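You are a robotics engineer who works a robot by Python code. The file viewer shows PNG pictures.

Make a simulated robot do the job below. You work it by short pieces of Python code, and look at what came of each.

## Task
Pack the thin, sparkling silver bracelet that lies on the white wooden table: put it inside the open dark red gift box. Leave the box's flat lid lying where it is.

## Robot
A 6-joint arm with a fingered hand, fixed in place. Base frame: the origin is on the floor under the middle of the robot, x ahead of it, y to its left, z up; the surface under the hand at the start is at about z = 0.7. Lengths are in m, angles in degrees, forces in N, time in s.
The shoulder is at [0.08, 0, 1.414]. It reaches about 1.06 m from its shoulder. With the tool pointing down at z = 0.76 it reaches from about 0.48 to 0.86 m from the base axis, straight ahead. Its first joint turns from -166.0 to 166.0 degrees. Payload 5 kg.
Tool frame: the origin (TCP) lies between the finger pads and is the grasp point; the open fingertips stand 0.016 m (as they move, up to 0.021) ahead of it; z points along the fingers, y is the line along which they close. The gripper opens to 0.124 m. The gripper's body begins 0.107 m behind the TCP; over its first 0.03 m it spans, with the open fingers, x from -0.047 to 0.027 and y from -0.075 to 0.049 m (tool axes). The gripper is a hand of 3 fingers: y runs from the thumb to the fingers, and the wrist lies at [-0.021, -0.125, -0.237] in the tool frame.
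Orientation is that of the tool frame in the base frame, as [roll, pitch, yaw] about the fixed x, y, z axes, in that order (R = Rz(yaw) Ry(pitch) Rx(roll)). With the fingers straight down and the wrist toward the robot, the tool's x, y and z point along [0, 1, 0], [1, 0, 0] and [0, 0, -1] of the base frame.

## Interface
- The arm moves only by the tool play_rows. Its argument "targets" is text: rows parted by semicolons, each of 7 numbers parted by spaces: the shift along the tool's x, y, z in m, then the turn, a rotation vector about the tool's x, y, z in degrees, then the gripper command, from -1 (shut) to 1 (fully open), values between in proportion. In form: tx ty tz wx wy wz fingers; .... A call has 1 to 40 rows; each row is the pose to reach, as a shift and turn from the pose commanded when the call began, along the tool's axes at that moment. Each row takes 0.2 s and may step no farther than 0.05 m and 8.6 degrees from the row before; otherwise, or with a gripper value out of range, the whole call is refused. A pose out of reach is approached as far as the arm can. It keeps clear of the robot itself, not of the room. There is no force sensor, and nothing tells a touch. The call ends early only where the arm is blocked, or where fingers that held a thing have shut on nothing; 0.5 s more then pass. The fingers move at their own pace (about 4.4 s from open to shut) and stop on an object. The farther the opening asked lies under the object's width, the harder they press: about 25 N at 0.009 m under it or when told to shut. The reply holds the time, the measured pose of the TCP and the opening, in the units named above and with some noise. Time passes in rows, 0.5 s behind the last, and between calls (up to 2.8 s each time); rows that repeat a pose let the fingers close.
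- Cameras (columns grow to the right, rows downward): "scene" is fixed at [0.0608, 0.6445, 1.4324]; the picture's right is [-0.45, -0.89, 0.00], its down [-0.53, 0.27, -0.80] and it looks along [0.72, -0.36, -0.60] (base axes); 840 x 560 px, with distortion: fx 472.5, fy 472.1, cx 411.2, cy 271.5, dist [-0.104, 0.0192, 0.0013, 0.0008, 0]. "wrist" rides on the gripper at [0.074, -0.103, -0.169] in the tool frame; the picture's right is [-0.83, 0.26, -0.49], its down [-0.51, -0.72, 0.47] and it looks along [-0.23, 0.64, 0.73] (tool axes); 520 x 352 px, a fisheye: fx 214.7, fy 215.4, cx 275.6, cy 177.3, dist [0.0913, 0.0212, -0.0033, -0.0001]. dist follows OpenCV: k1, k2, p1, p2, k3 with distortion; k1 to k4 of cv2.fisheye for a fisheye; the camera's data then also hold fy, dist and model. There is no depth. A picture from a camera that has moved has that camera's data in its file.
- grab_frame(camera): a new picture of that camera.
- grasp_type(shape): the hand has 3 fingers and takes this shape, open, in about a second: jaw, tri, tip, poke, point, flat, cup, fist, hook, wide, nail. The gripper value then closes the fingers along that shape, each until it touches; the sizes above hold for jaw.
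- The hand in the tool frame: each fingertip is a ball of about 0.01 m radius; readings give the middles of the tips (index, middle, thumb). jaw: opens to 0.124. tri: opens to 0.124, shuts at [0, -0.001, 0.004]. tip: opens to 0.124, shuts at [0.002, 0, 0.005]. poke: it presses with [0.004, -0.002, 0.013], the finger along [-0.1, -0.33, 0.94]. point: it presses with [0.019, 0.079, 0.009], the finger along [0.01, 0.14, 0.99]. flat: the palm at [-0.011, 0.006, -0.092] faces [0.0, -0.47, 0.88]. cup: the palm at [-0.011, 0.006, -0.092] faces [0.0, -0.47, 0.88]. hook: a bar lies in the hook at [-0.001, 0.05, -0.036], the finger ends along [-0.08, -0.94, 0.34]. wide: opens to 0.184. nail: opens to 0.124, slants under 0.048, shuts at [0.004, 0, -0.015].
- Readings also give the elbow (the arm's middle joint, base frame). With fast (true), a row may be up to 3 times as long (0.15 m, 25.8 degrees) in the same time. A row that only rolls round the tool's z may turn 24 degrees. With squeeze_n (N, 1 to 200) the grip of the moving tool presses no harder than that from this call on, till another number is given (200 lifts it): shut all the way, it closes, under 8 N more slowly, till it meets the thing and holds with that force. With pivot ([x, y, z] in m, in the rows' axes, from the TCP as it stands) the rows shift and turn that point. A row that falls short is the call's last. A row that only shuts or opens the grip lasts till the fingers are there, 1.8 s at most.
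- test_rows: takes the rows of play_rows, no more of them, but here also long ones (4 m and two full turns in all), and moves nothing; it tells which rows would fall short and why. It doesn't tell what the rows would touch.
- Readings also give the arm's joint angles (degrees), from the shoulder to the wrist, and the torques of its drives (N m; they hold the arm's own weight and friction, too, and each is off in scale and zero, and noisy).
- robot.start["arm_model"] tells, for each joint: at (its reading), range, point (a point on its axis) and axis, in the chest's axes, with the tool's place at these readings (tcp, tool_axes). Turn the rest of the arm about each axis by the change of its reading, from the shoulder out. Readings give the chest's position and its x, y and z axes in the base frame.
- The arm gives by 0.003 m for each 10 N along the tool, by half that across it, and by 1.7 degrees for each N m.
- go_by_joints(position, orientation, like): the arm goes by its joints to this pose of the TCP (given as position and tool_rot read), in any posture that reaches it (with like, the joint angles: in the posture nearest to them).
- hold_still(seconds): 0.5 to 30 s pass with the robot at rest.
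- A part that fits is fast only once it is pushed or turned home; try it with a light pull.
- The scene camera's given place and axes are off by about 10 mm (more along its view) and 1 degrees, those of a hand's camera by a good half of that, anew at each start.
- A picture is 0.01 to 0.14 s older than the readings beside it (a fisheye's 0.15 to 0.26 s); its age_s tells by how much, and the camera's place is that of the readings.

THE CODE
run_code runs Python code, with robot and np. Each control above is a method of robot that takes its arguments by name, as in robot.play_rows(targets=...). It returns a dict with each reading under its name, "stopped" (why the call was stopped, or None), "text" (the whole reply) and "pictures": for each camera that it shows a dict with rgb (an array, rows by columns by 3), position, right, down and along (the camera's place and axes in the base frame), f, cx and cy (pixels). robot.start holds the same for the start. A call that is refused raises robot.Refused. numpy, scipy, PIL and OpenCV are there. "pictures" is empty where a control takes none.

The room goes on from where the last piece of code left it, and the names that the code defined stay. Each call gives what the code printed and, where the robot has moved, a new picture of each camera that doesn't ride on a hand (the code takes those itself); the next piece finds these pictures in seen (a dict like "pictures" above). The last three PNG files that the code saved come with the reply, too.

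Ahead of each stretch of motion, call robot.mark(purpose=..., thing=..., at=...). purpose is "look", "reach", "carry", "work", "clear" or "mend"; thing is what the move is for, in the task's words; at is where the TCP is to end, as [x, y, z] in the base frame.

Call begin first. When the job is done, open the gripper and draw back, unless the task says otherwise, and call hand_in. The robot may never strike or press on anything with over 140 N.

Request:
begin()

```text
The code runs in /workdir/runs/start0.
time_s: 0.0
position: [0.4767, -0.2467, 0.9615]
tool_rot: [-180.0, 0.0, 90.0]
opening: 0.1235
shape: jaw
fingertips: [[0.0087, 0.0706, 0.0037], [-0.0155, 0.0722, 0.0043], [0.0002, -0.0716, 0.0029]]
joint angles: [44.6, 4.1, 0.0, 124.2, 25.3, -99.1, -33.9]
joint torques: [0.36, 10.64, 0.96, 8.66, 0.97, 1.0, 0.05]
elbow: [0.1289, -0.0483, 1.0024]
chest position: [0.0004, 0.0012, 1.4137]
chest axes: [[1.0, 0.0, 0.0], [0.0, 1.0, 0.0], [0.0, 0.0, 1.0]]
at 0 s; pictures: scene
```

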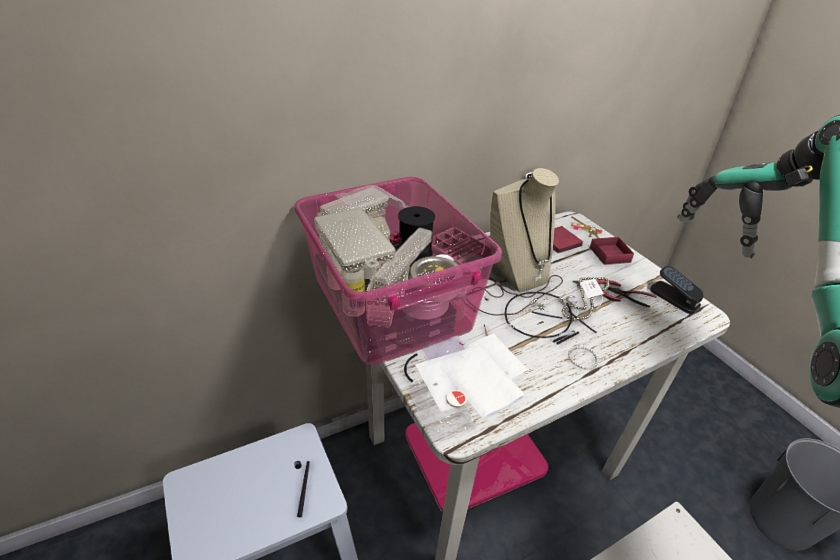

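```python
from PIL import Image
import cv2
print({k:v for k,v in robot.start.items() if k not in('pictures',)})
s=robot.grab_frame(camera='scene'); w=robot.grab_frame(camera='wrist')
print(s.keys())
S=s['pictures']['scene']; W=w['pictures']['wrist']
print({k:v for k,v in S.items() if k!='rgb'}); print({k:v for k,v in W.items() if k!='rgb'})
Image.fromarray(S['rgb']).crop((470,180,750,400)).resize((1400,1100),Image.LANCZOS).save('a.png')
Image.fromarray(W['rgb']).resize((1560,1056),Image.LANCZOS).save('b.png')
```

```text
{'stopped': None, 'text': 'time_s: 0.0\nposition: [0.4767, -0.2467, 0.9615]\ntool_rot: [-180.0, 0.0, 90.0]\nopening: 0.1235\nshape: jaw\nfingertips: [[0.0087, 0.0706, 0.0037], [-0.0155, 0.0722, 0.0043], [0.0002, -0.0716, 0.0029]]\njoint angles: [44.6, 4.1, 0.0, 124.2, 25.3, -99.1, -33.9]\njoint torques: [0.36, 10.64, 0.96, 8.66, 0.97, 1.0, 0.05]\nelbow: [0.1289, -0.0483, 1.0024]\nchest position: [0.0004, 0.0012, 1.4137]\nchest axes: [[1.0, 0.0, 0.0], [0.0, 1.0, 0.0], [0.0, 0.0, 1.0]]', 'time_s': 0.0, 'position': [0.4767, -0.2467, 0.9615], 'tool_rot': [-180.0, 0.0, 90.0], 'opening': 0.1235, 'shape': 'jaw', 'fingertips': [[0.0087, 0.0706, 0.0037], [-0.0155, 0.0722, 0.0043], [0.0002, -0.0716, 0.0029]], 'joint angles': [44.6, 4.1, 0.0, 124.2, 25.3, -99.1, -33.9], 'joint torques': [0.36, 10.64, 0.96, 8.66, 0.97, 1.0, 0.05], 'elbow': [0.1289, -0.0483, 1.0024], 'chest position': [0.0004, 0.0012, 1.4137], 'chest axes': [[1.0, 0.0, 0.0], [0.0, 1.0, 0.0], [0.0, 0.0, 1.0]], 'arm_model': {'at': [44.56, 4.11, 0.0, 124.17, 25.31, -99.1, -33.9], 'range': [[-164.0, 164.0], [-66.0, 124.0], [0.0, 0.0], [2.0, 147.0], [-164.0, 164.0], [-115.0, 55.0], [-172.0, 172.0]], 'point': [[0.08, 0.0, 0.1069], [0.08, 0.0, 0.0002], [0.0864, -0.0062, -0.124], [0.1294, -0.0486, -0.4109],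 [0.2127, -0.1306, -0.369], [0.3527, -0.2685, -0.214], [0.3948, -0.2685, -0.2699]], 'axis': [[0.0, 0.0, -1.0], [-0.7016, -0.7125, 0.0], [0.0, 0.0, 0.0], [-0.7016, -0.7125, 0.0], [0.5594, -0.5508, 0.6195], [-0.4455, -0.83, -0.3356], [0.6018, 0.0, -0.7987]], 'slides': [False, False, False, False, False, False, False], 'tcp': [0.4775, -0.2471, -0.4515], 'tool_axes': [[0.0, 1.0, 0.0], [1.0, 0.0, -0.0001], [-0.0001, 0.0, -1.0]]}}
dict_keys(['stopped', 'text', 'taken', 'pictures'])
{'position': array([0.0608, 0.6445, 1.4324]), 'right': array([-0.4513, -0.8924,  0.    ]), 'down': array([-0.5314,  0.2688, -0.8033]), 'along': array([ 0.7169, -0.3626, -0.5955]), 'f': 472.5, 'cx': 411.2, 'cy': 271.5, 'fy': 472.1, 'dist': array([-0.104 ,  0.0192,  0.0013,  0.0008,  0.    ]), 'model': 'radial', 'age_s': 0.098}
{'position': array([ 0.375 , -0.1727,  1.1307]), 'right': array([ 0.262 , -0.8294,  0.4935]), 'down': array([-0.7222, -0.5076, -0.4699]), 'along': array([ 0.6402, -0.2333, -0.732 ]), 'f': 214.7, 'cx': 275.6, 'cy': 177.3, 'fy': 215.4, 'dist': array([ 0.0913,  0.0212, -0.0033, -0.0001]), 'model': 'fisheye', 'age_s': 0.241}
at 0 s; pictures: a.png, b.png
```

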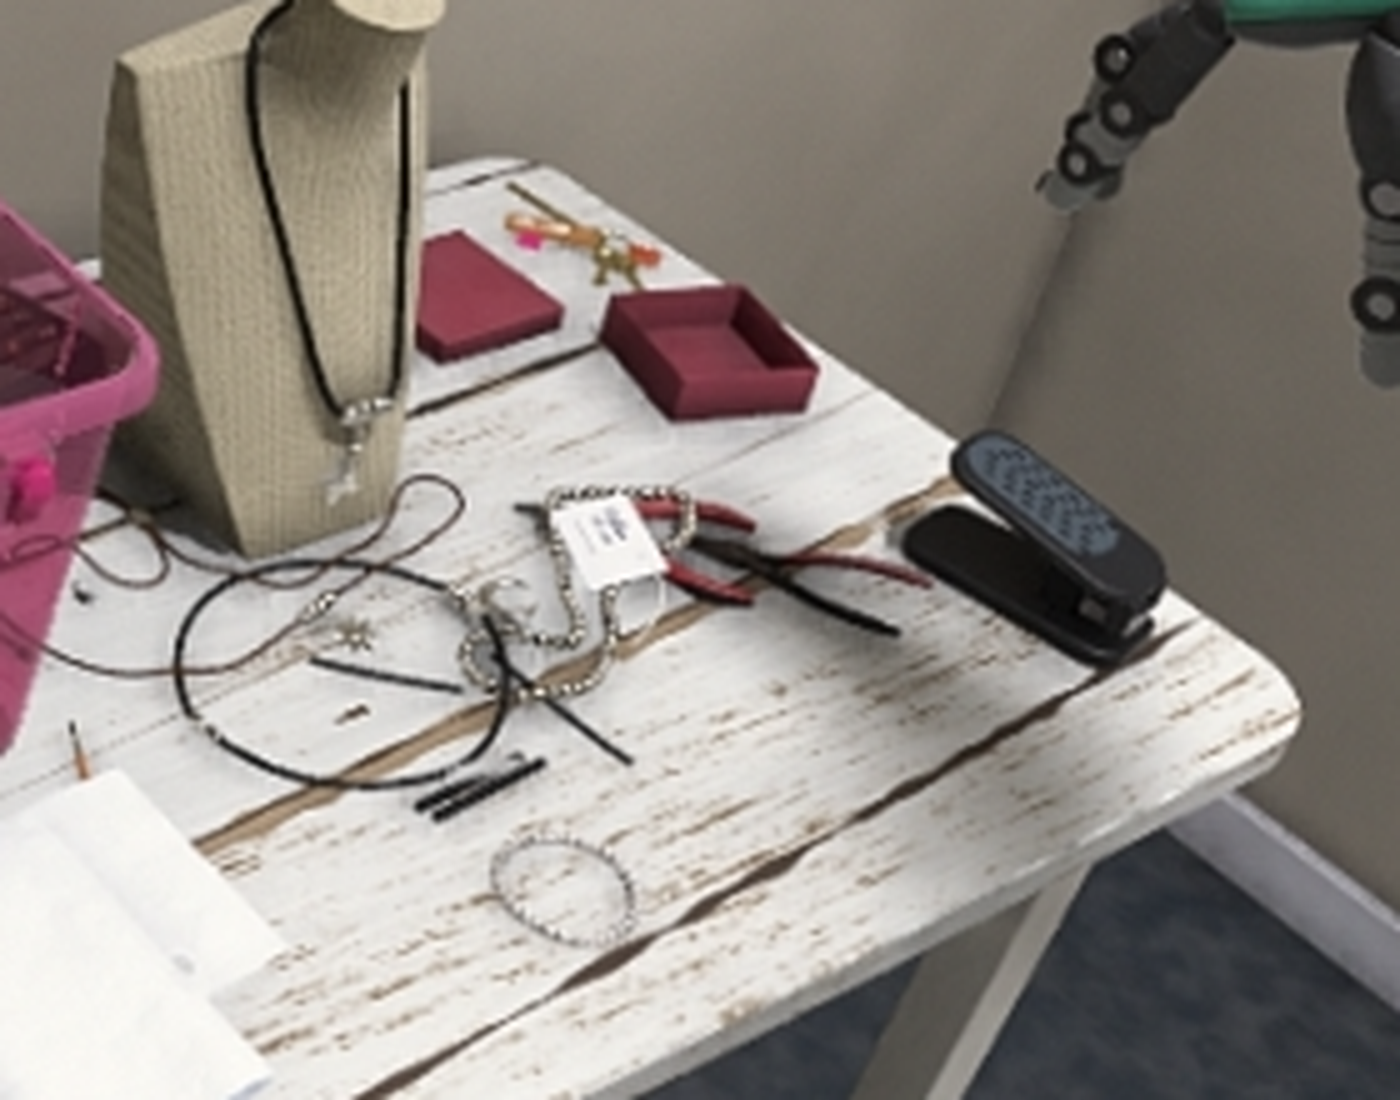

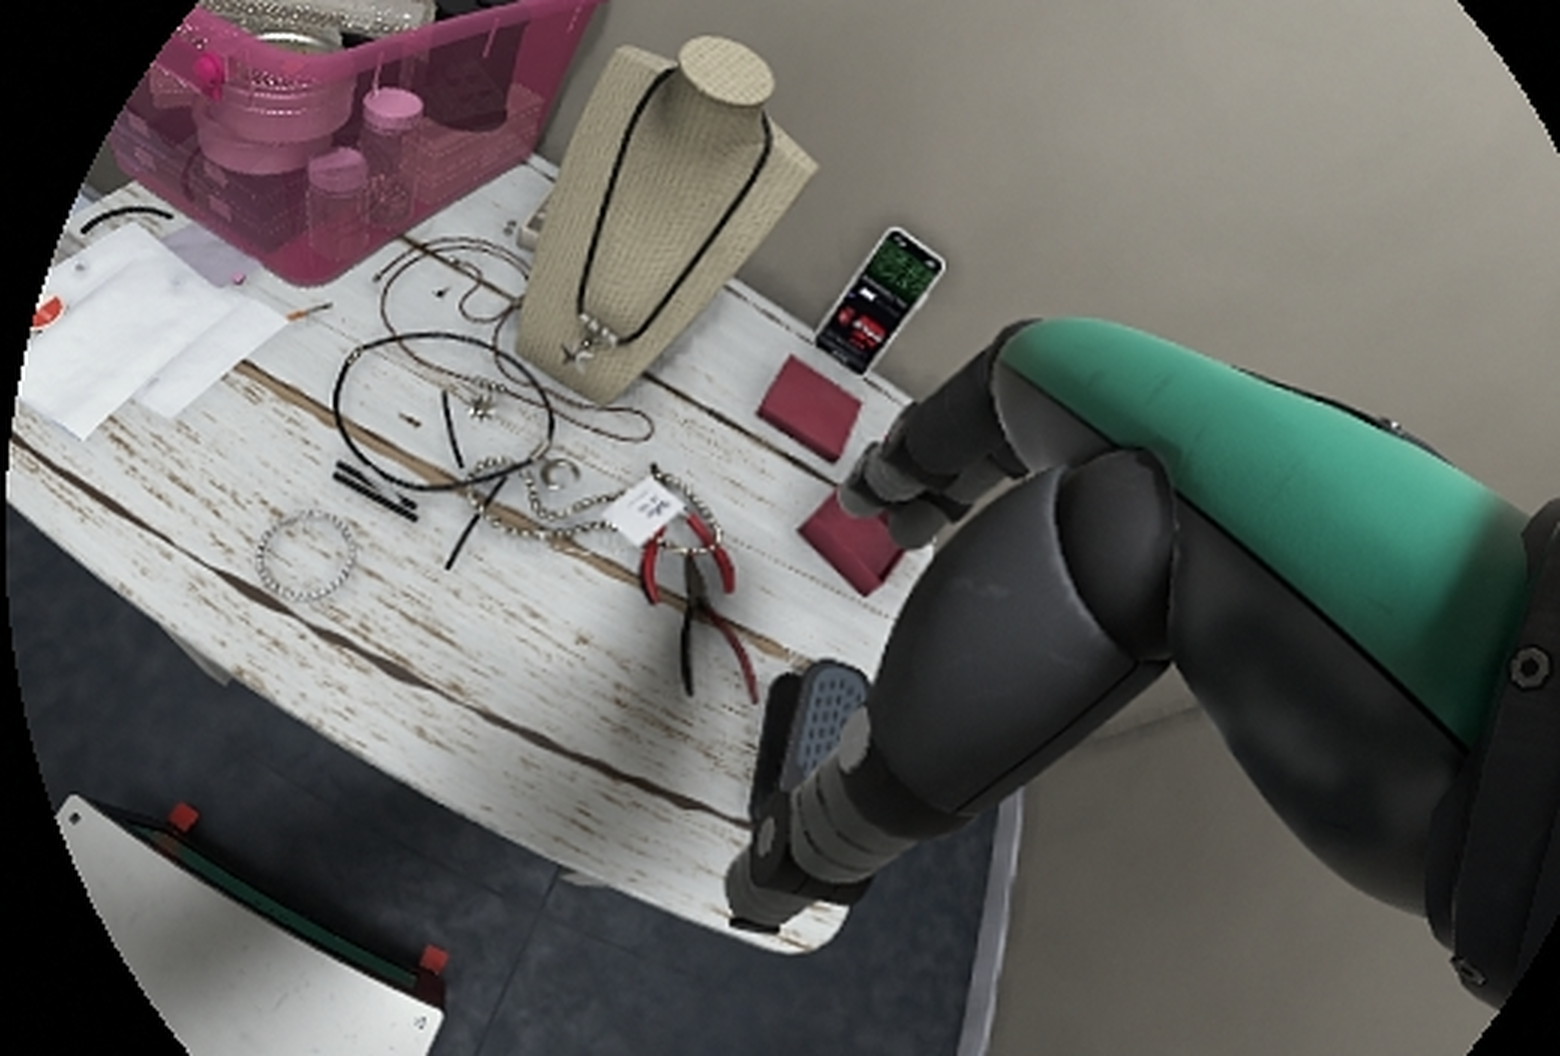

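```python
from scipy.spatial.transform import Rotation as Rot
def Kof(P): return np.array([[P['f'],0,P['cx']],[0,P['fy'],P['cy']],[0,0,1.]])
def Rof(P): return np.array([P['right'],P['down'],P['along']]).T
def ray(P,uv):
    uv=np.array(uv,float).reshape(-1,1,2)
    if P['model']=='fisheye': n=cv2.fisheye.undistortPoints(uv,Kof(P),np.array(P['dist'],float))
    else: n=cv2.undistortPoints(uv,Kof(P),np.array(P['dist'],float))
    n=n.reshape(-1,2); d=np.c_[n,np.ones(len(n))]@Rof(P).T
    d/=np.linalg.norm(d,axis=1)[:,None]
    return d
def onz(P,uv,z):
    d=ray(P,uv); return P['position']+d*((z-P['position'][2])/d[:,2])[:,None]
def proj(P,X):
    X=(np.array(X,float).reshape(-1,3)-P['position'])@Rof(P)
    if P['model']=='fisheye': uv,_=cv2.fisheye.projectPoints(X.reshape(-1,1,3),np.zeros(3),np.zeros(3),Kof(P),np.array(P['dist'],float))
    else: uv,_=cv2.projectPoints(X,np.zeros(3),np.zeros(3),Kof(P),np.array(P['dist'],float))
    return uv.reshape(-1,2)
def tri(obs):
    A=np.zeros((3,3));b=np.zeros(3);L=[]
    for P,uv in obs:
        d=ray(P,uv)[0];M=np.eye(3)-np.outer(d,d);A+=M;b+=M@P['position'];L.append((M,P['position']))
    X=np.linalg.solve(A,b);return X,[np.linalg.norm(M@(X-p)) for M,p in L]
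def avg(cam,n=6):
    ps=[robot.grab_frame(camera=cam)['pictures'][cam] for i in range(n)]
    P=dict(ps[-1]);P['rgb']=np.mean([p['rgb'] for p in ps],0).round().astype(np.uint8)
    for k in('position','right','down','along'):P[k]=np.mean([p[k] for p in ps],0)
    return P
def zoom(P,box,k,name,pts=None):
    im=Image.fromarray(P['rgb']).crop(box); im=im.resize((im.width*k,im.height*k),Image.BICUBIC)
    a=np.array(im)
    if pts is not None:
        for u,v in pts: cv2.circle(a,(int(round((u+.5-box[0])*k)),int(round((v+.5-box[1])*k))),3,(0,255,0),-1)
    Image.fromarray(a).save(name)
S0=avg('scene');W0=avg('wrist')
sa=lambda x,y:(470+x/5-.5,180+y/5-.5); wb=lambda x,y:(x/3-.5,y/3-.5)
pairs={'brac':((563,888),(306,556)),'blk handle':((897,632),(689,693)),'red handle':((932,584),(755,701)),'stick end':((632,763),(448,567)),'stick a':((312,660),(445,393)),'stick b':((461,690),(462,466)),'paper':((290,951),(172,419)),'paper2':((120,768),(290,318)),'spot':((352,713),(410,420)),'boxcorner top near left':((680,388),(799,528)),'lid':((440,358),(757,414)),'nail':((82,597),(441,293))}
for k,(a,b) in pairs.items():
    X,e=tri([(S0,sa(*a)),(W0,wb(*b))]);print(k,X.round(4),np.round(e,4))
zoom(S0,(555,330,615,385),18,'a.png');zoom(W0,(70,150,140,220),15,'b.png');zoom(S0,(575,220,650,280),16,'c.png')
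```

```text
brac [0.5022 0.0168 0.7043] [0.0023 0.0023]
blk handle [ 0.5552 -0.252   0.7008] [0.0016 0.0016]
red handle [ 0.5744 -0.3008  0.6987] [0.0013 0.0013]
stick end [ 0.5465 -0.0646  0.7044] [0.001 0.001]
stick a [0.6655 0.0232 0.7067] [0.002 0.002]
stick b [ 0.6187 -0.0267  0.7056] [0.0014 0.0014]
paper [0.5208 0.1514 0.7185] [0.0007 0.0007]
paper2 [0.6372 0.1535 0.7204] [0.0009 0.0009]
spot [0.6294 0.0283 0.7051] [0.002 0.002]
boxcorner top near left [ 0.7298 -0.2775  0.7218] [0.0071 0.0071]
lid [ 0.8335 -0.2006  0.7052] [0.0033 0.0033]
nail [0.751  0.0944 0.7074] [0.0025 0.0025]
at 0 s; pictures: a.png, b.png, c.png
```

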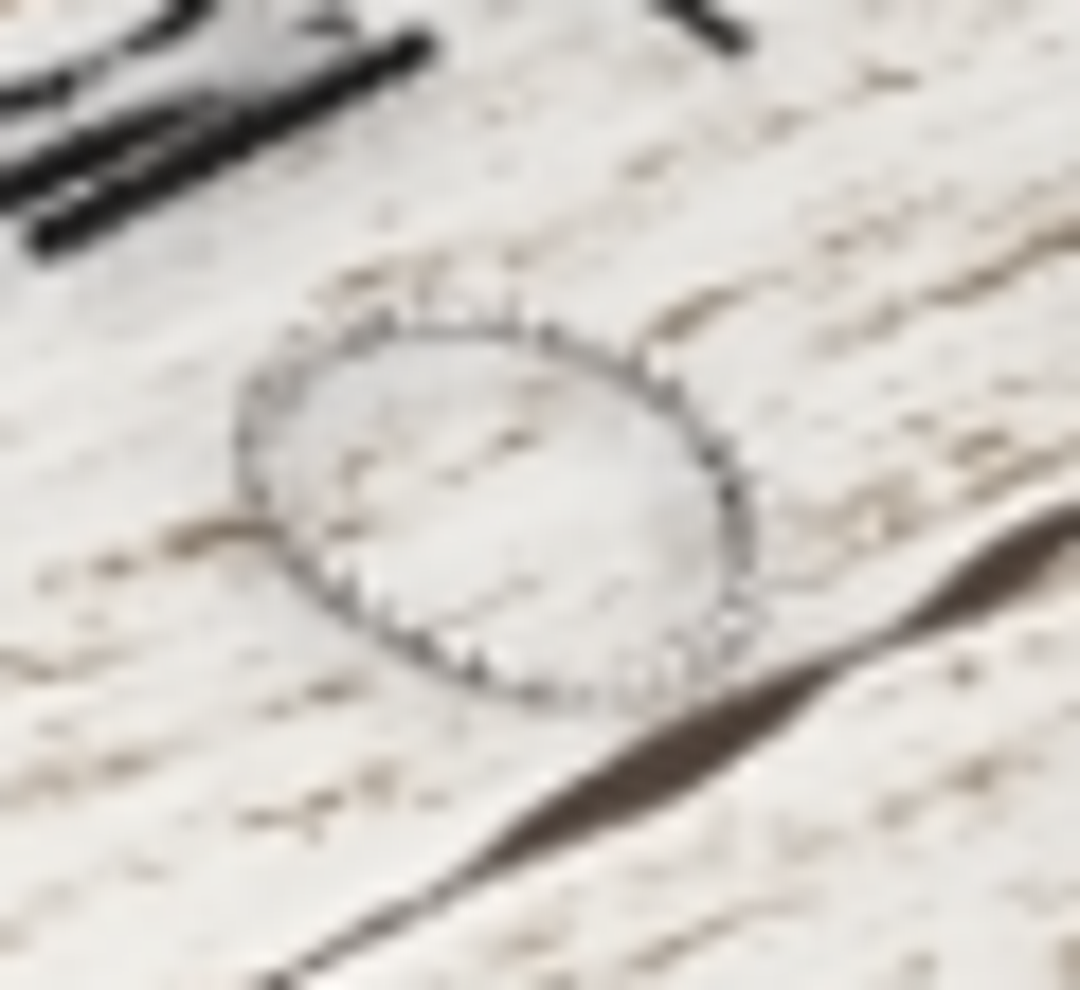

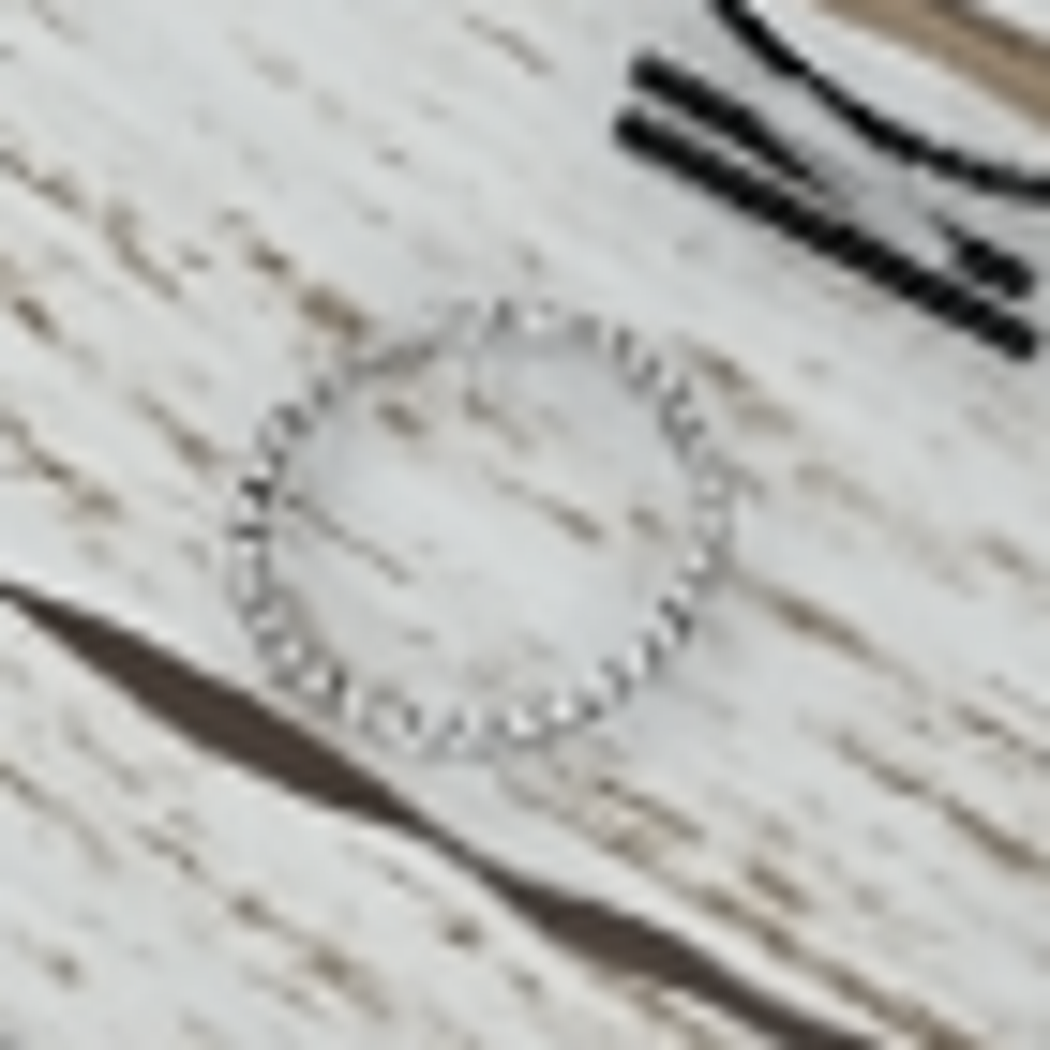

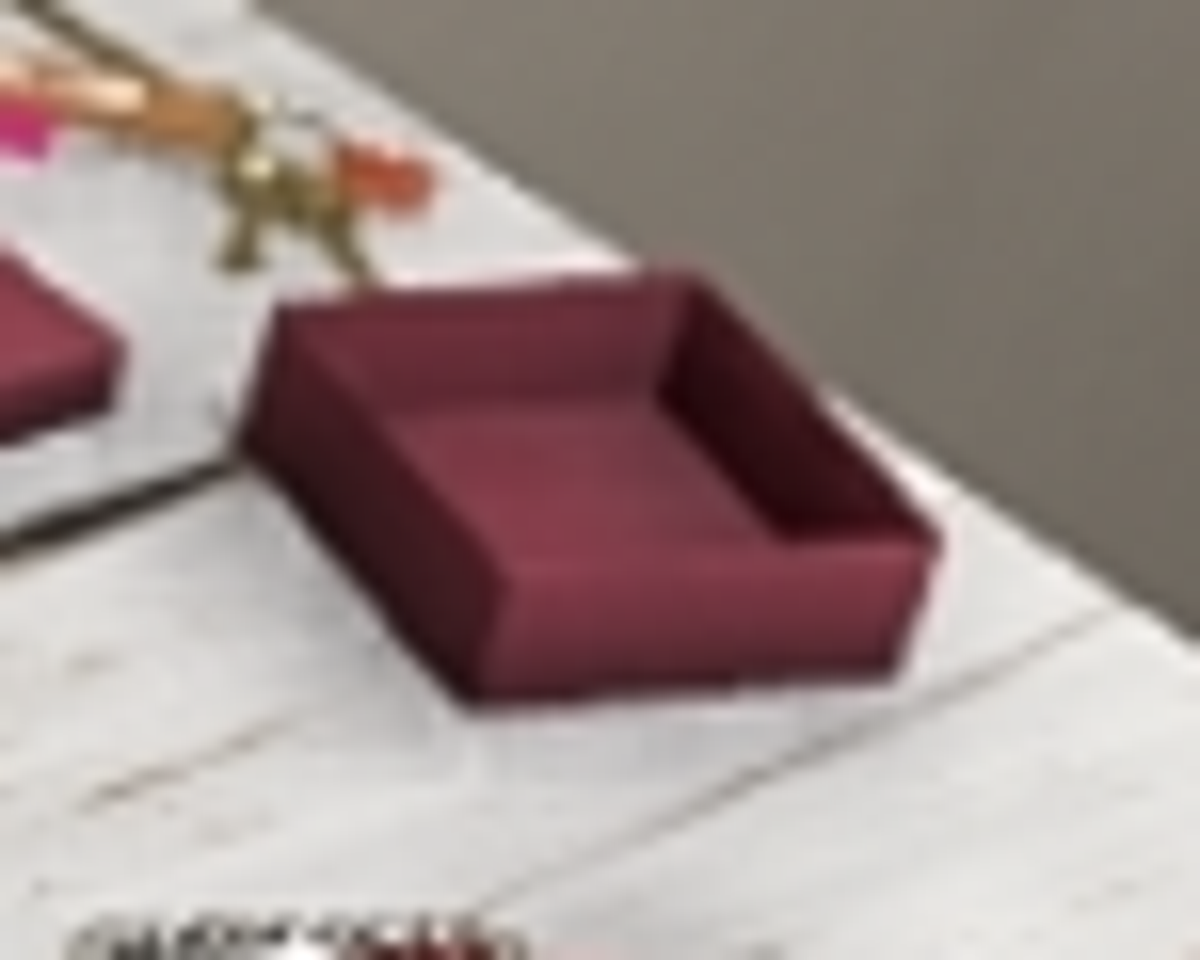

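```python
def ortho(P,c,half,z,res=0.0002,grid=0.01):
    n=int(2*half/res); g=(np.arange(n)+.5)*res-half
    X=np.stack([np.repeat((c[0]-g)[:,None],n,1),np.repeat((c[1]-g)[None],n,0),np.full((n,n),z)],-1)
    uv=proj(P,X.reshape(-1,3)).reshape(n,n,2).astype(np.float32)
    im=cv2.remap(P['rgb'],uv[...,0],uv[...,1],cv2.INTER_CUBIC)
    for v in np.arange(np.ceil((c[0]-half)/grid),np.floor((c[0]+half)/grid)+1)*grid:
        r=int((c[0]+half-v)/res);cv2.line(im,(0,r),(12,r),(255,0,0),1);cv2.putText(im,'%.2f'%v,(14,r+4),0,.4,(255,0,0),1)
        for u in np.arange(np.ceil((c[1]-half)/grid),np.floor((c[1]+half)/grid)+1)*grid:
            cv2.circle(im,(int((c[1]+half-u)/res),r),1,(0,0,255),-1)
    for u in np.arange(np.ceil((c[1]-half)/grid),np.floor((c[1]+half)/grid)+1)*grid:
        r=int((c[1]+half-u)/res);cv2.line(im,(r,0),(r,12),(255,0,0),1);cv2.putText(im,'%.2f'%u,(r-15,24),0,.4,(255,0,0),1)
    return im
Image.fromarray(np.hstack([ortho(S0,(.505,.017),.07,.703),ortho(W0,(.505,.017),.07,.703)])).save('a.png')
Image.fromarray(np.hstack([ortho(S0,(.68,-.1),.34,.702,.0008,.05),ortho(W0,(.68,-.1),.34,.702,.0008,.05)])).save('b.png')
cz=lambda x,y:(575+x/16-.5,220+y/16-.5)
bot=onz(S0,[cz(237,440),cz(468,715),cz(897,682)],.70);print(bot.round(4),np.linalg.norm(np.diff(bot,axis=0),axis=1))
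for z in(.725,.73,.735):
    top=onz(S0,[cz(277,305),cz(510,575),cz(943,538),cz(697,266)],z);print(z,top.round(4),top.mean(0))
```

```text
[[ 0.8188 -0.3065  0.7   ]
 [ 0.7376 -0.2814  0.7   ]
 [ 0.7107 -0.3568  0.7   ]] [0.08503792 0.0800225 ]
0.725 [[ 0.8222 -0.312   0.725 ]
 [ 0.7411 -0.2866  0.725 ]
 [ 0.7153 -0.3635  0.725 ]
 [ 0.7977 -0.3914  0.725 ]] [ 0.76909441 -0.33836593  0.725     ]
0.73 [[ 0.8168 -0.3052  0.73  ]
 [ 0.7363 -0.28    0.73  ]
 [ 0.7107 -0.3564  0.73  ]
 [ 0.7925 -0.3841  0.73  ]] [ 0.76408808 -0.3314189   0.73      ]
0.735 [[ 0.8114 -0.2985  0.735 ]
 [ 0.7315 -0.2734  0.735 ]
 [ 0.7061 -0.3493  0.735 ]
 [ 0.7873 -0.3767  0.735 ]] [ 0.75908176 -0.32447187  0.735     ]
at 0 s; pictures: a.png, b.png
```

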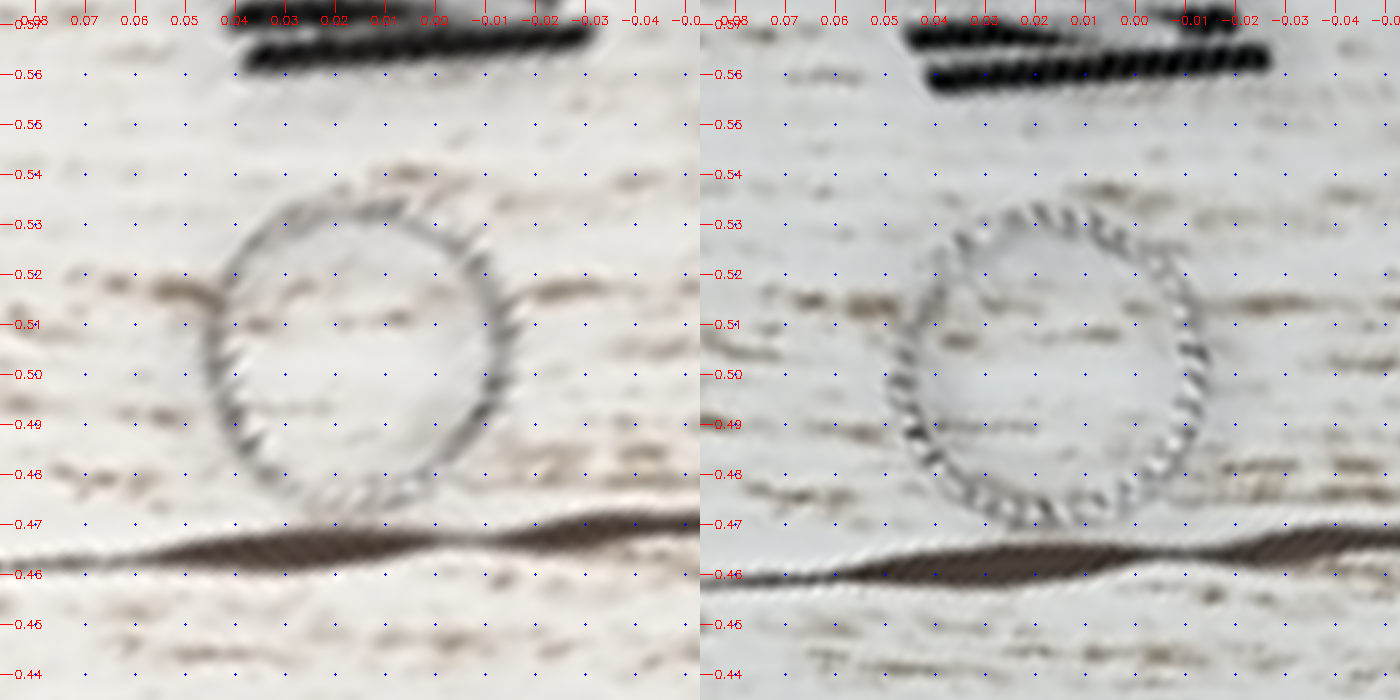

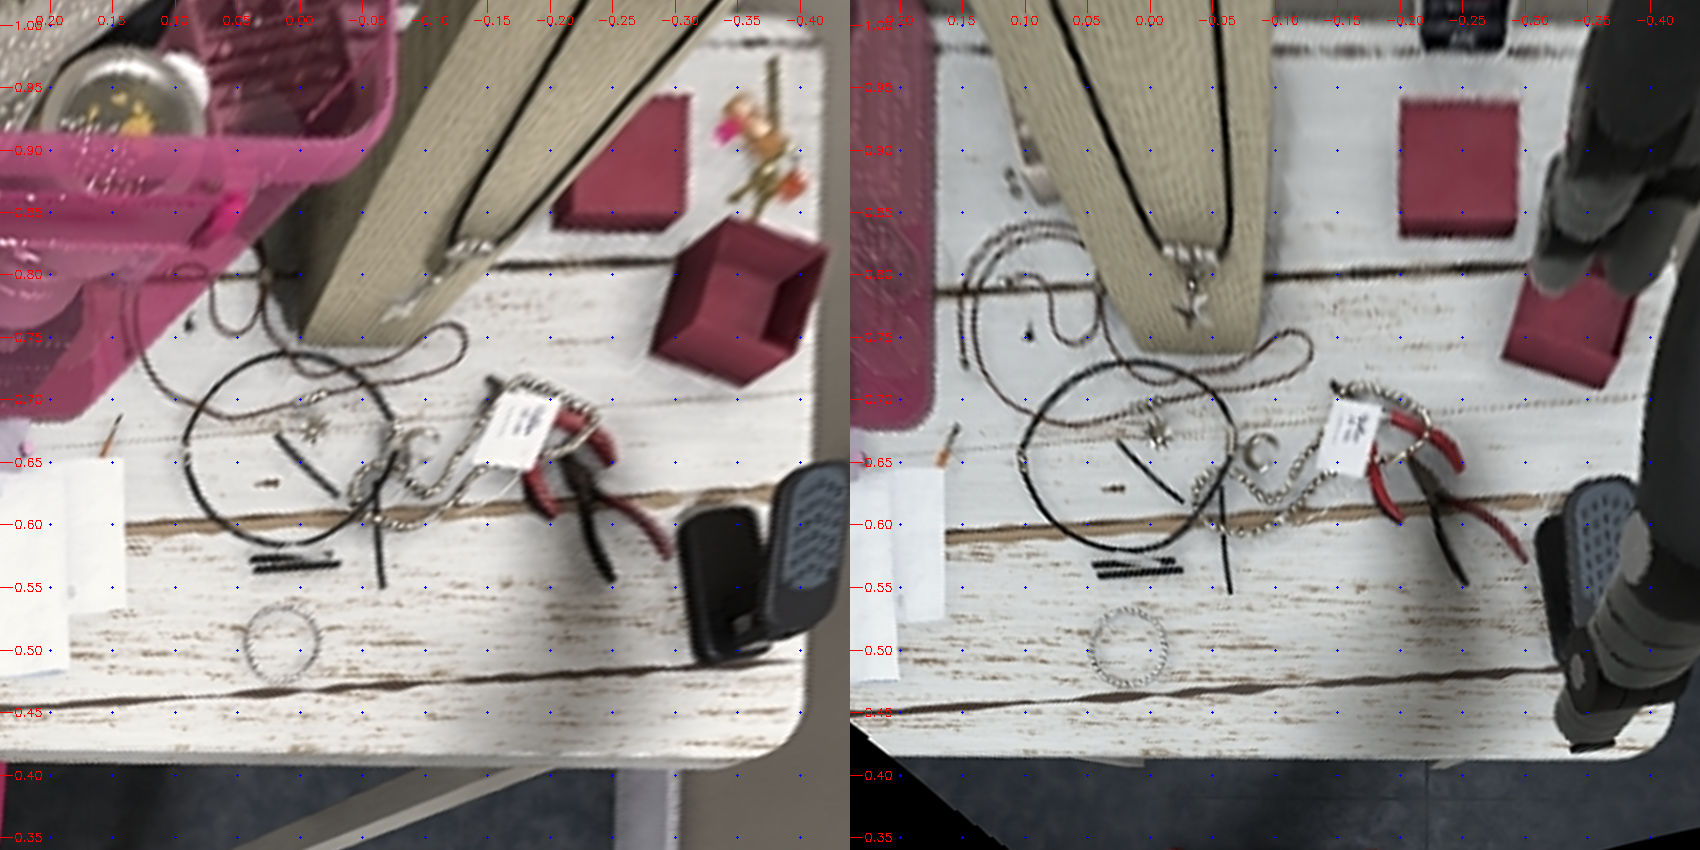

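```python
def Rtool(head,tilt=0):
    # head: direction of tool y in the base xy plane; tilt>0: fingers lean forward (tool y rises)
    R=Rot.from_euler('xyz',[180,0,90+head],degrees=True).as_matrix()
    return R@Rot.from_rotvec([-np.radians(tilt),0,0]).as_matrix()
print(Rtool(0,10).round(2))
cur={'p':np.array([0.4767,-0.2467,0.9615]),'R':Rtool(0),'g':1.0}
def rows(poses):
    out=[]
    for p,R,g in poses:
        t=cur['R'].T@(np.array(p)-cur['p']);w=np.degrees(Rot.from_matrix(cur['R'].T@R).as_rotvec())
        out.append(' '.join('%.5f'%v for v in (*t,*w,g)))
    return '; '.join(out)
def test(poses): return robot.test_rows(targets=rows(poses))['text']
B=np.array([.502,.017]);C=np.array([.763,-.331])
u=lambda h:np.array([np.cos(np.radians(h)),np.sin(np.radians(h))])
for h in(30,15,0,-15,-30,-45,-60):
    q=B-.03*u(h)
    print('pick',h,test([([*q,z],Rtool(h),0) for z in(.80,.76,.73,.70)]))
for h in(-20,-45,-62):
  for t in(0,-10):
    q=C-.028*u(h)
    print('place',h,t,test([([*q,z],Rtool(h,t),0) for z in(.78,.74,.72,.705)]))
```

```text
[[ 0.    0.98  0.17]
 [ 1.   -0.   -0.  ]
 [ 0.    0.17 -0.98]]
pick 30 every row is in reach
fingertips at the last pose, as now bent (base frame): [[0.534, 0.045, 0.696], [0.547, 0.024, 0.695], [0.414, -0.034, 0.698]]
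pick 15 every row is in reach
fingertips at the last pose, as now bent (base frame): [[0.54, 0.036, 0.696], [0.547, 0.012, 0.695], [0.404, -0.01, 0.698]]
pick 0 would fall short: row 1, 2, 3, 4 (row 1: the arm would meet the robot's body; short by 0.075 m and 0.0 degrees; no clear posture reaches the last pose from here; it does with the tool turned by [0.0, 15.0, 0.0] degrees about the base axes)
fingertips at the last pose, as now bent (base frame): [[0.544, 0.026, 0.696], [0.545, 0.001, 0.695], [0.401, 0.017, 0.698]]
pick -15 would fall short: row 1, 2, 3, 4 (row 1: the arm would meet the robot's body; short by 0.093 m and 4.0 degrees; no clear posture reaches the last pose from here; it does with the tool turned by [4.0, 14.0, 0.0] degrees about the base axes)
fingertips at the last pose, as now bent (base frame): [[0.545, 0.015, 0.696], [0.539, -0.01, 0.695], [0.404, 0.043, 0.698]]
pick -30 every row is in reach
fingertips at the last pose, as now bent (base frame): [[0.543, 0.004, 0.696], [0.531, -0.018, 0.695], [0.414, 0.068, 0.698]]
pick -45 every row is in reach
fingertips at the last pose, as now bent (base frame): [[0.538, -0.006, 0.696], [0.521, -0.024, 0.695], [0.431, 0.089, 0.698]]
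pick -60 every row is in reach
fingertips at the last pose, as now bent (base frame): [[0.531, -0.014, 0.696], [0.51, -0.028, 0.695], [0.452, 0.105, 0.698]]
place -20 0 every row is in reach
fingertips at the last pose, as now bent (base frame): [[0.807, -0.338, 0.701], [0.8, -0.362, 0.7], [0.67, -0.297, 0.703]]
place -20 -10 would fall short: row 4 (row 4: the arm is stretched; short by 0.014 m and 0.0 degrees; no clear posture reaches the last pose from here)
fingertips at the last pose, as now bent (base frame): [[0.806, -0.337, 0.689], [0.798, -0.361, 0.688], [0.671, -0.297, 0.716]]
place -45 0 every row is in reach
fingertips at the last pose, as now bent (base frame): [[0.801, -0.356, 0.701], [0.784, -0.374, 0.7], [0.693, -0.261, 0.703]]
place -45 -10 would fall short: row 4 (row 4: the arm is stretched; short by 0.008 m and 0.0 degrees; no clear posture reaches the last pose from here)
fingertips at the last pose, as now bent (base frame): [[0.799, -0.354, 0.689], [0.782, -0.373, 0.688], [0.694, -0.261, 0.716]]
place -62 0 every row is in reach
fingertips at the last pose, as now bent (base frame): [[0.792, -0.365, 0.701], [0.77, -0.378, 0.7], [0.717, -0.243, 0.703]]
place -62 -10 would fall short: row 3, 4 (row 3: the arm is stretched; short by 0.008 m and 0.0 degrees; no clear posture reaches the last pose from here)
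fingertips at the last pose, as now bent (base frame): [[0.791, -0.364, 0.689], [0.769, -0.376, 0.688], [0.717, -0.244, 0.716]]
at 0 s; pictures: scene
```

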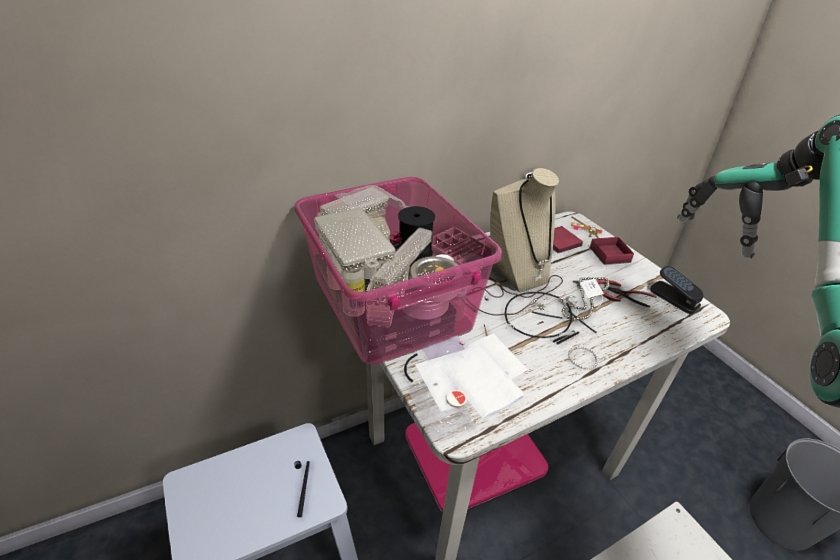

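```python
robot.mark(purpose='reach',thing='silver bracelet',at=[0.475,0.004,0.705])
r=robot.grasp_type(shape='nail');print(r['text'])
S1=avg('scene');W1=avg('wrist')
zoom(S1,(660,130,840,280),7,'a.png');zoom(W1,(0,0,520,352),3,'b.png')
```

```text
time_s: 0.9
position: [0.4767, -0.2467, 0.9615]
tool_rot: [-180.0, 0.0, 90.0]
opening: 0.1188
shape: nail
fingertips: [[0.0013, 0.0673, 0.0039], [-0.0136, -0.0038, -0.0514], [0.0002, -0.0716, 0.0029]]
joint angles: [44.6, 4.1, 0.0, 124.2, 25.3, -99.1, -33.9]
joint torques: [-0.02, 10.44, 1.08, 8.64, 0.94, 1.09, -0.05]
elbow: [0.1289, -0.0483, 1.0024]
chest position: [0.0004, 0.0012, 1.4137]
chest axes: [[1.0, 0.0, 0.0], [0.0, 1.0, 0.0], [0.0, 0.0, 1.0]]
at 1 s; pictures: scene, a.png, b.png
```

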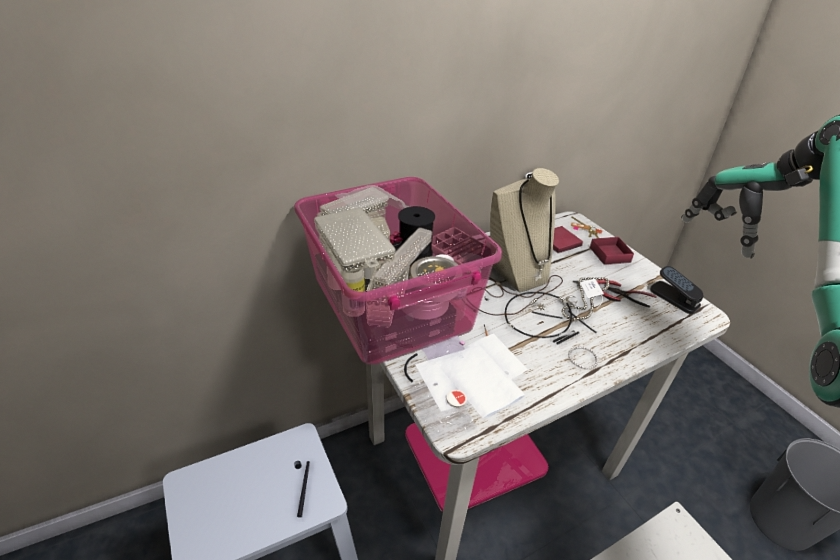

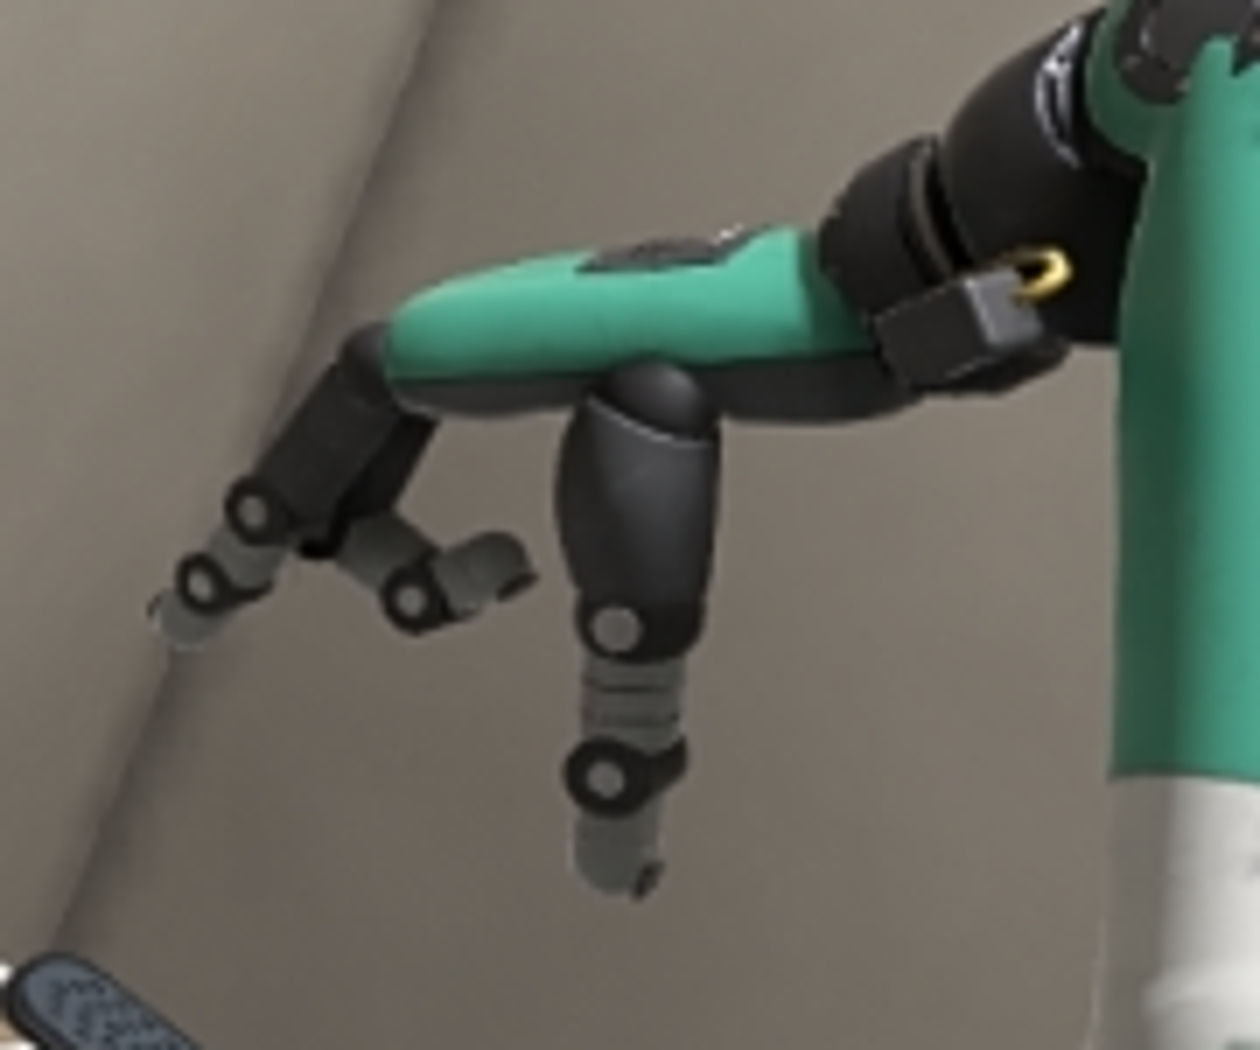

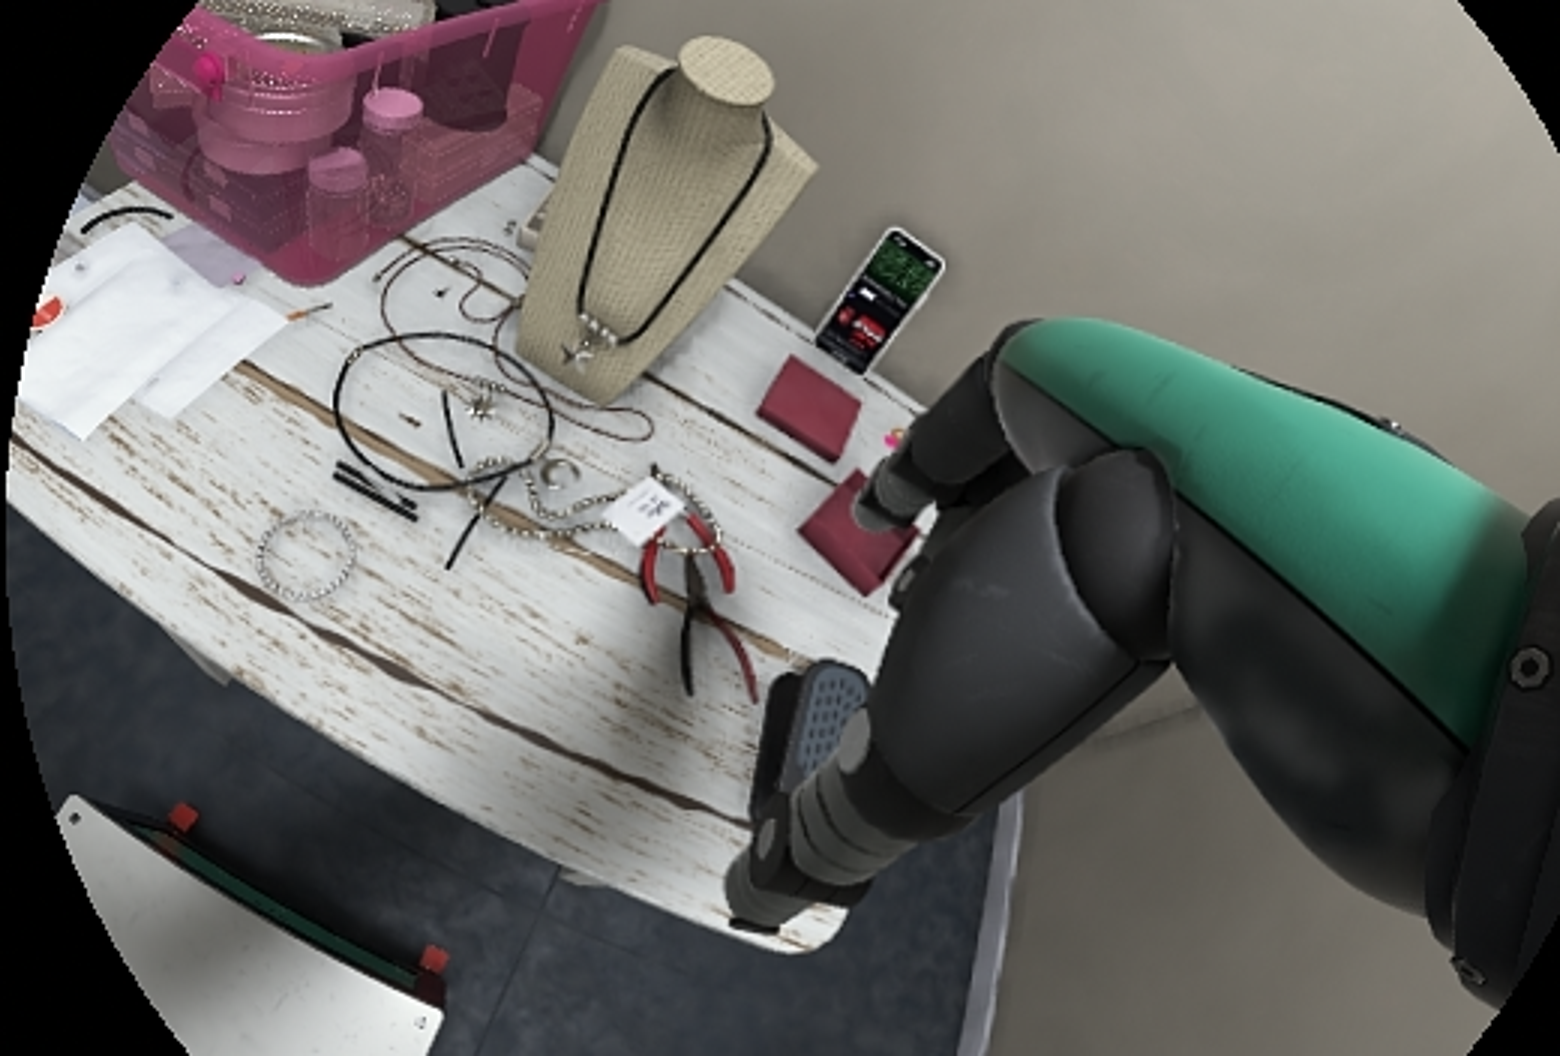

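```python
from scipy.spatial.transform import Slerp
from scipy.interpolate import CubicSpline
def path(way,R1,g1,n,gpath=False):
    pts=np.array([cur['p']]+[np.array(w,float) for w in way])
    d=np.r_[0,np.cumsum(np.linalg.norm(np.diff(pts,axis=0),axis=1))];d/=d[-1]
    cs=CubicSpline(d,pts,bc_type='natural');sl=Slerp([0,1],Rot.from_matrix([cur['R'],R1]))
    out=[]
    for i in range(1,n+1):
        t=i/n;s=.5*t+.5*(3*t*t-2*t**3)
        out.append((cs(s),sl(min(s,1)).as_matrix(),g1))
    return out
def play(poses,**kw):
    r=robot.play_rows(targets=rows(poses),**kw)
    if r['stopped'] is None: cur.update(p=np.array(poses[-1][0],float),R=poses[-1][1],g=poses[-1][2])
    else: print('STOPPED',r['stopped'])
    print(r['text']);return r
def Rr(r): return Rot.from_euler('xyz',r['tool_rot'],degrees=True).as_matrix()
def tips(r): return np.array(r['position'])+np.array(r['fingertips'])@Rr(r).T
r1=r
ps=path([(.495,-.11,.87),(.49,0.0,.785)],Rtool(25),-0.70,14)
t=test(ps);print(t)
if t.startswith('every'):
    r2=play(ps)
    S2=avg('scene');W2=avg('wrist')
    zoom(S2,(540,220,720,390),7,'a.png',proj(S2,tips(r2)));zoom(W2,(0,0,520,352),3,'b.png',proj(W2,tips(r2)))
```

```text
every row is in reach
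fingertips at the last pose, as now bent (base frame): [[0.551, 0.029, 0.781], [0.493, -0.014, 0.836], [0.426, -0.031, 0.783]]
time_s: 4.1
position: [0.4906, -0.0005, 0.7833]
tool_rot: [-179.7, 0.2, 114.9]
opening: 0.0192
shape: nail
fingertips: [[0.0052, 0.0191, -0.0139], [-0.0126, -0.0037, -0.0571], [0.0037, -0.0197, -0.0165]]
joint angles: [13.0, -12.9, 0.0, 112.5, 22.8, -70.5, -40.0]
joint torques: [0.9, 5.34, 1.26, 9.92, 1.12, 0.93, 0.05]
elbow: [0.0286, 0.0114, 1.0]
joints allow a turn about the tool's z of: [120.0, -80.0]
chest position: [0.0004, 0.0012, 1.4137]
chest axes: [[1.0, 0.0, 0.0], [0.0, 1.0, 0.0], [0.0, 0.0, 1.0]]
at 4 s; pictures: scene, a.png, b.png
```

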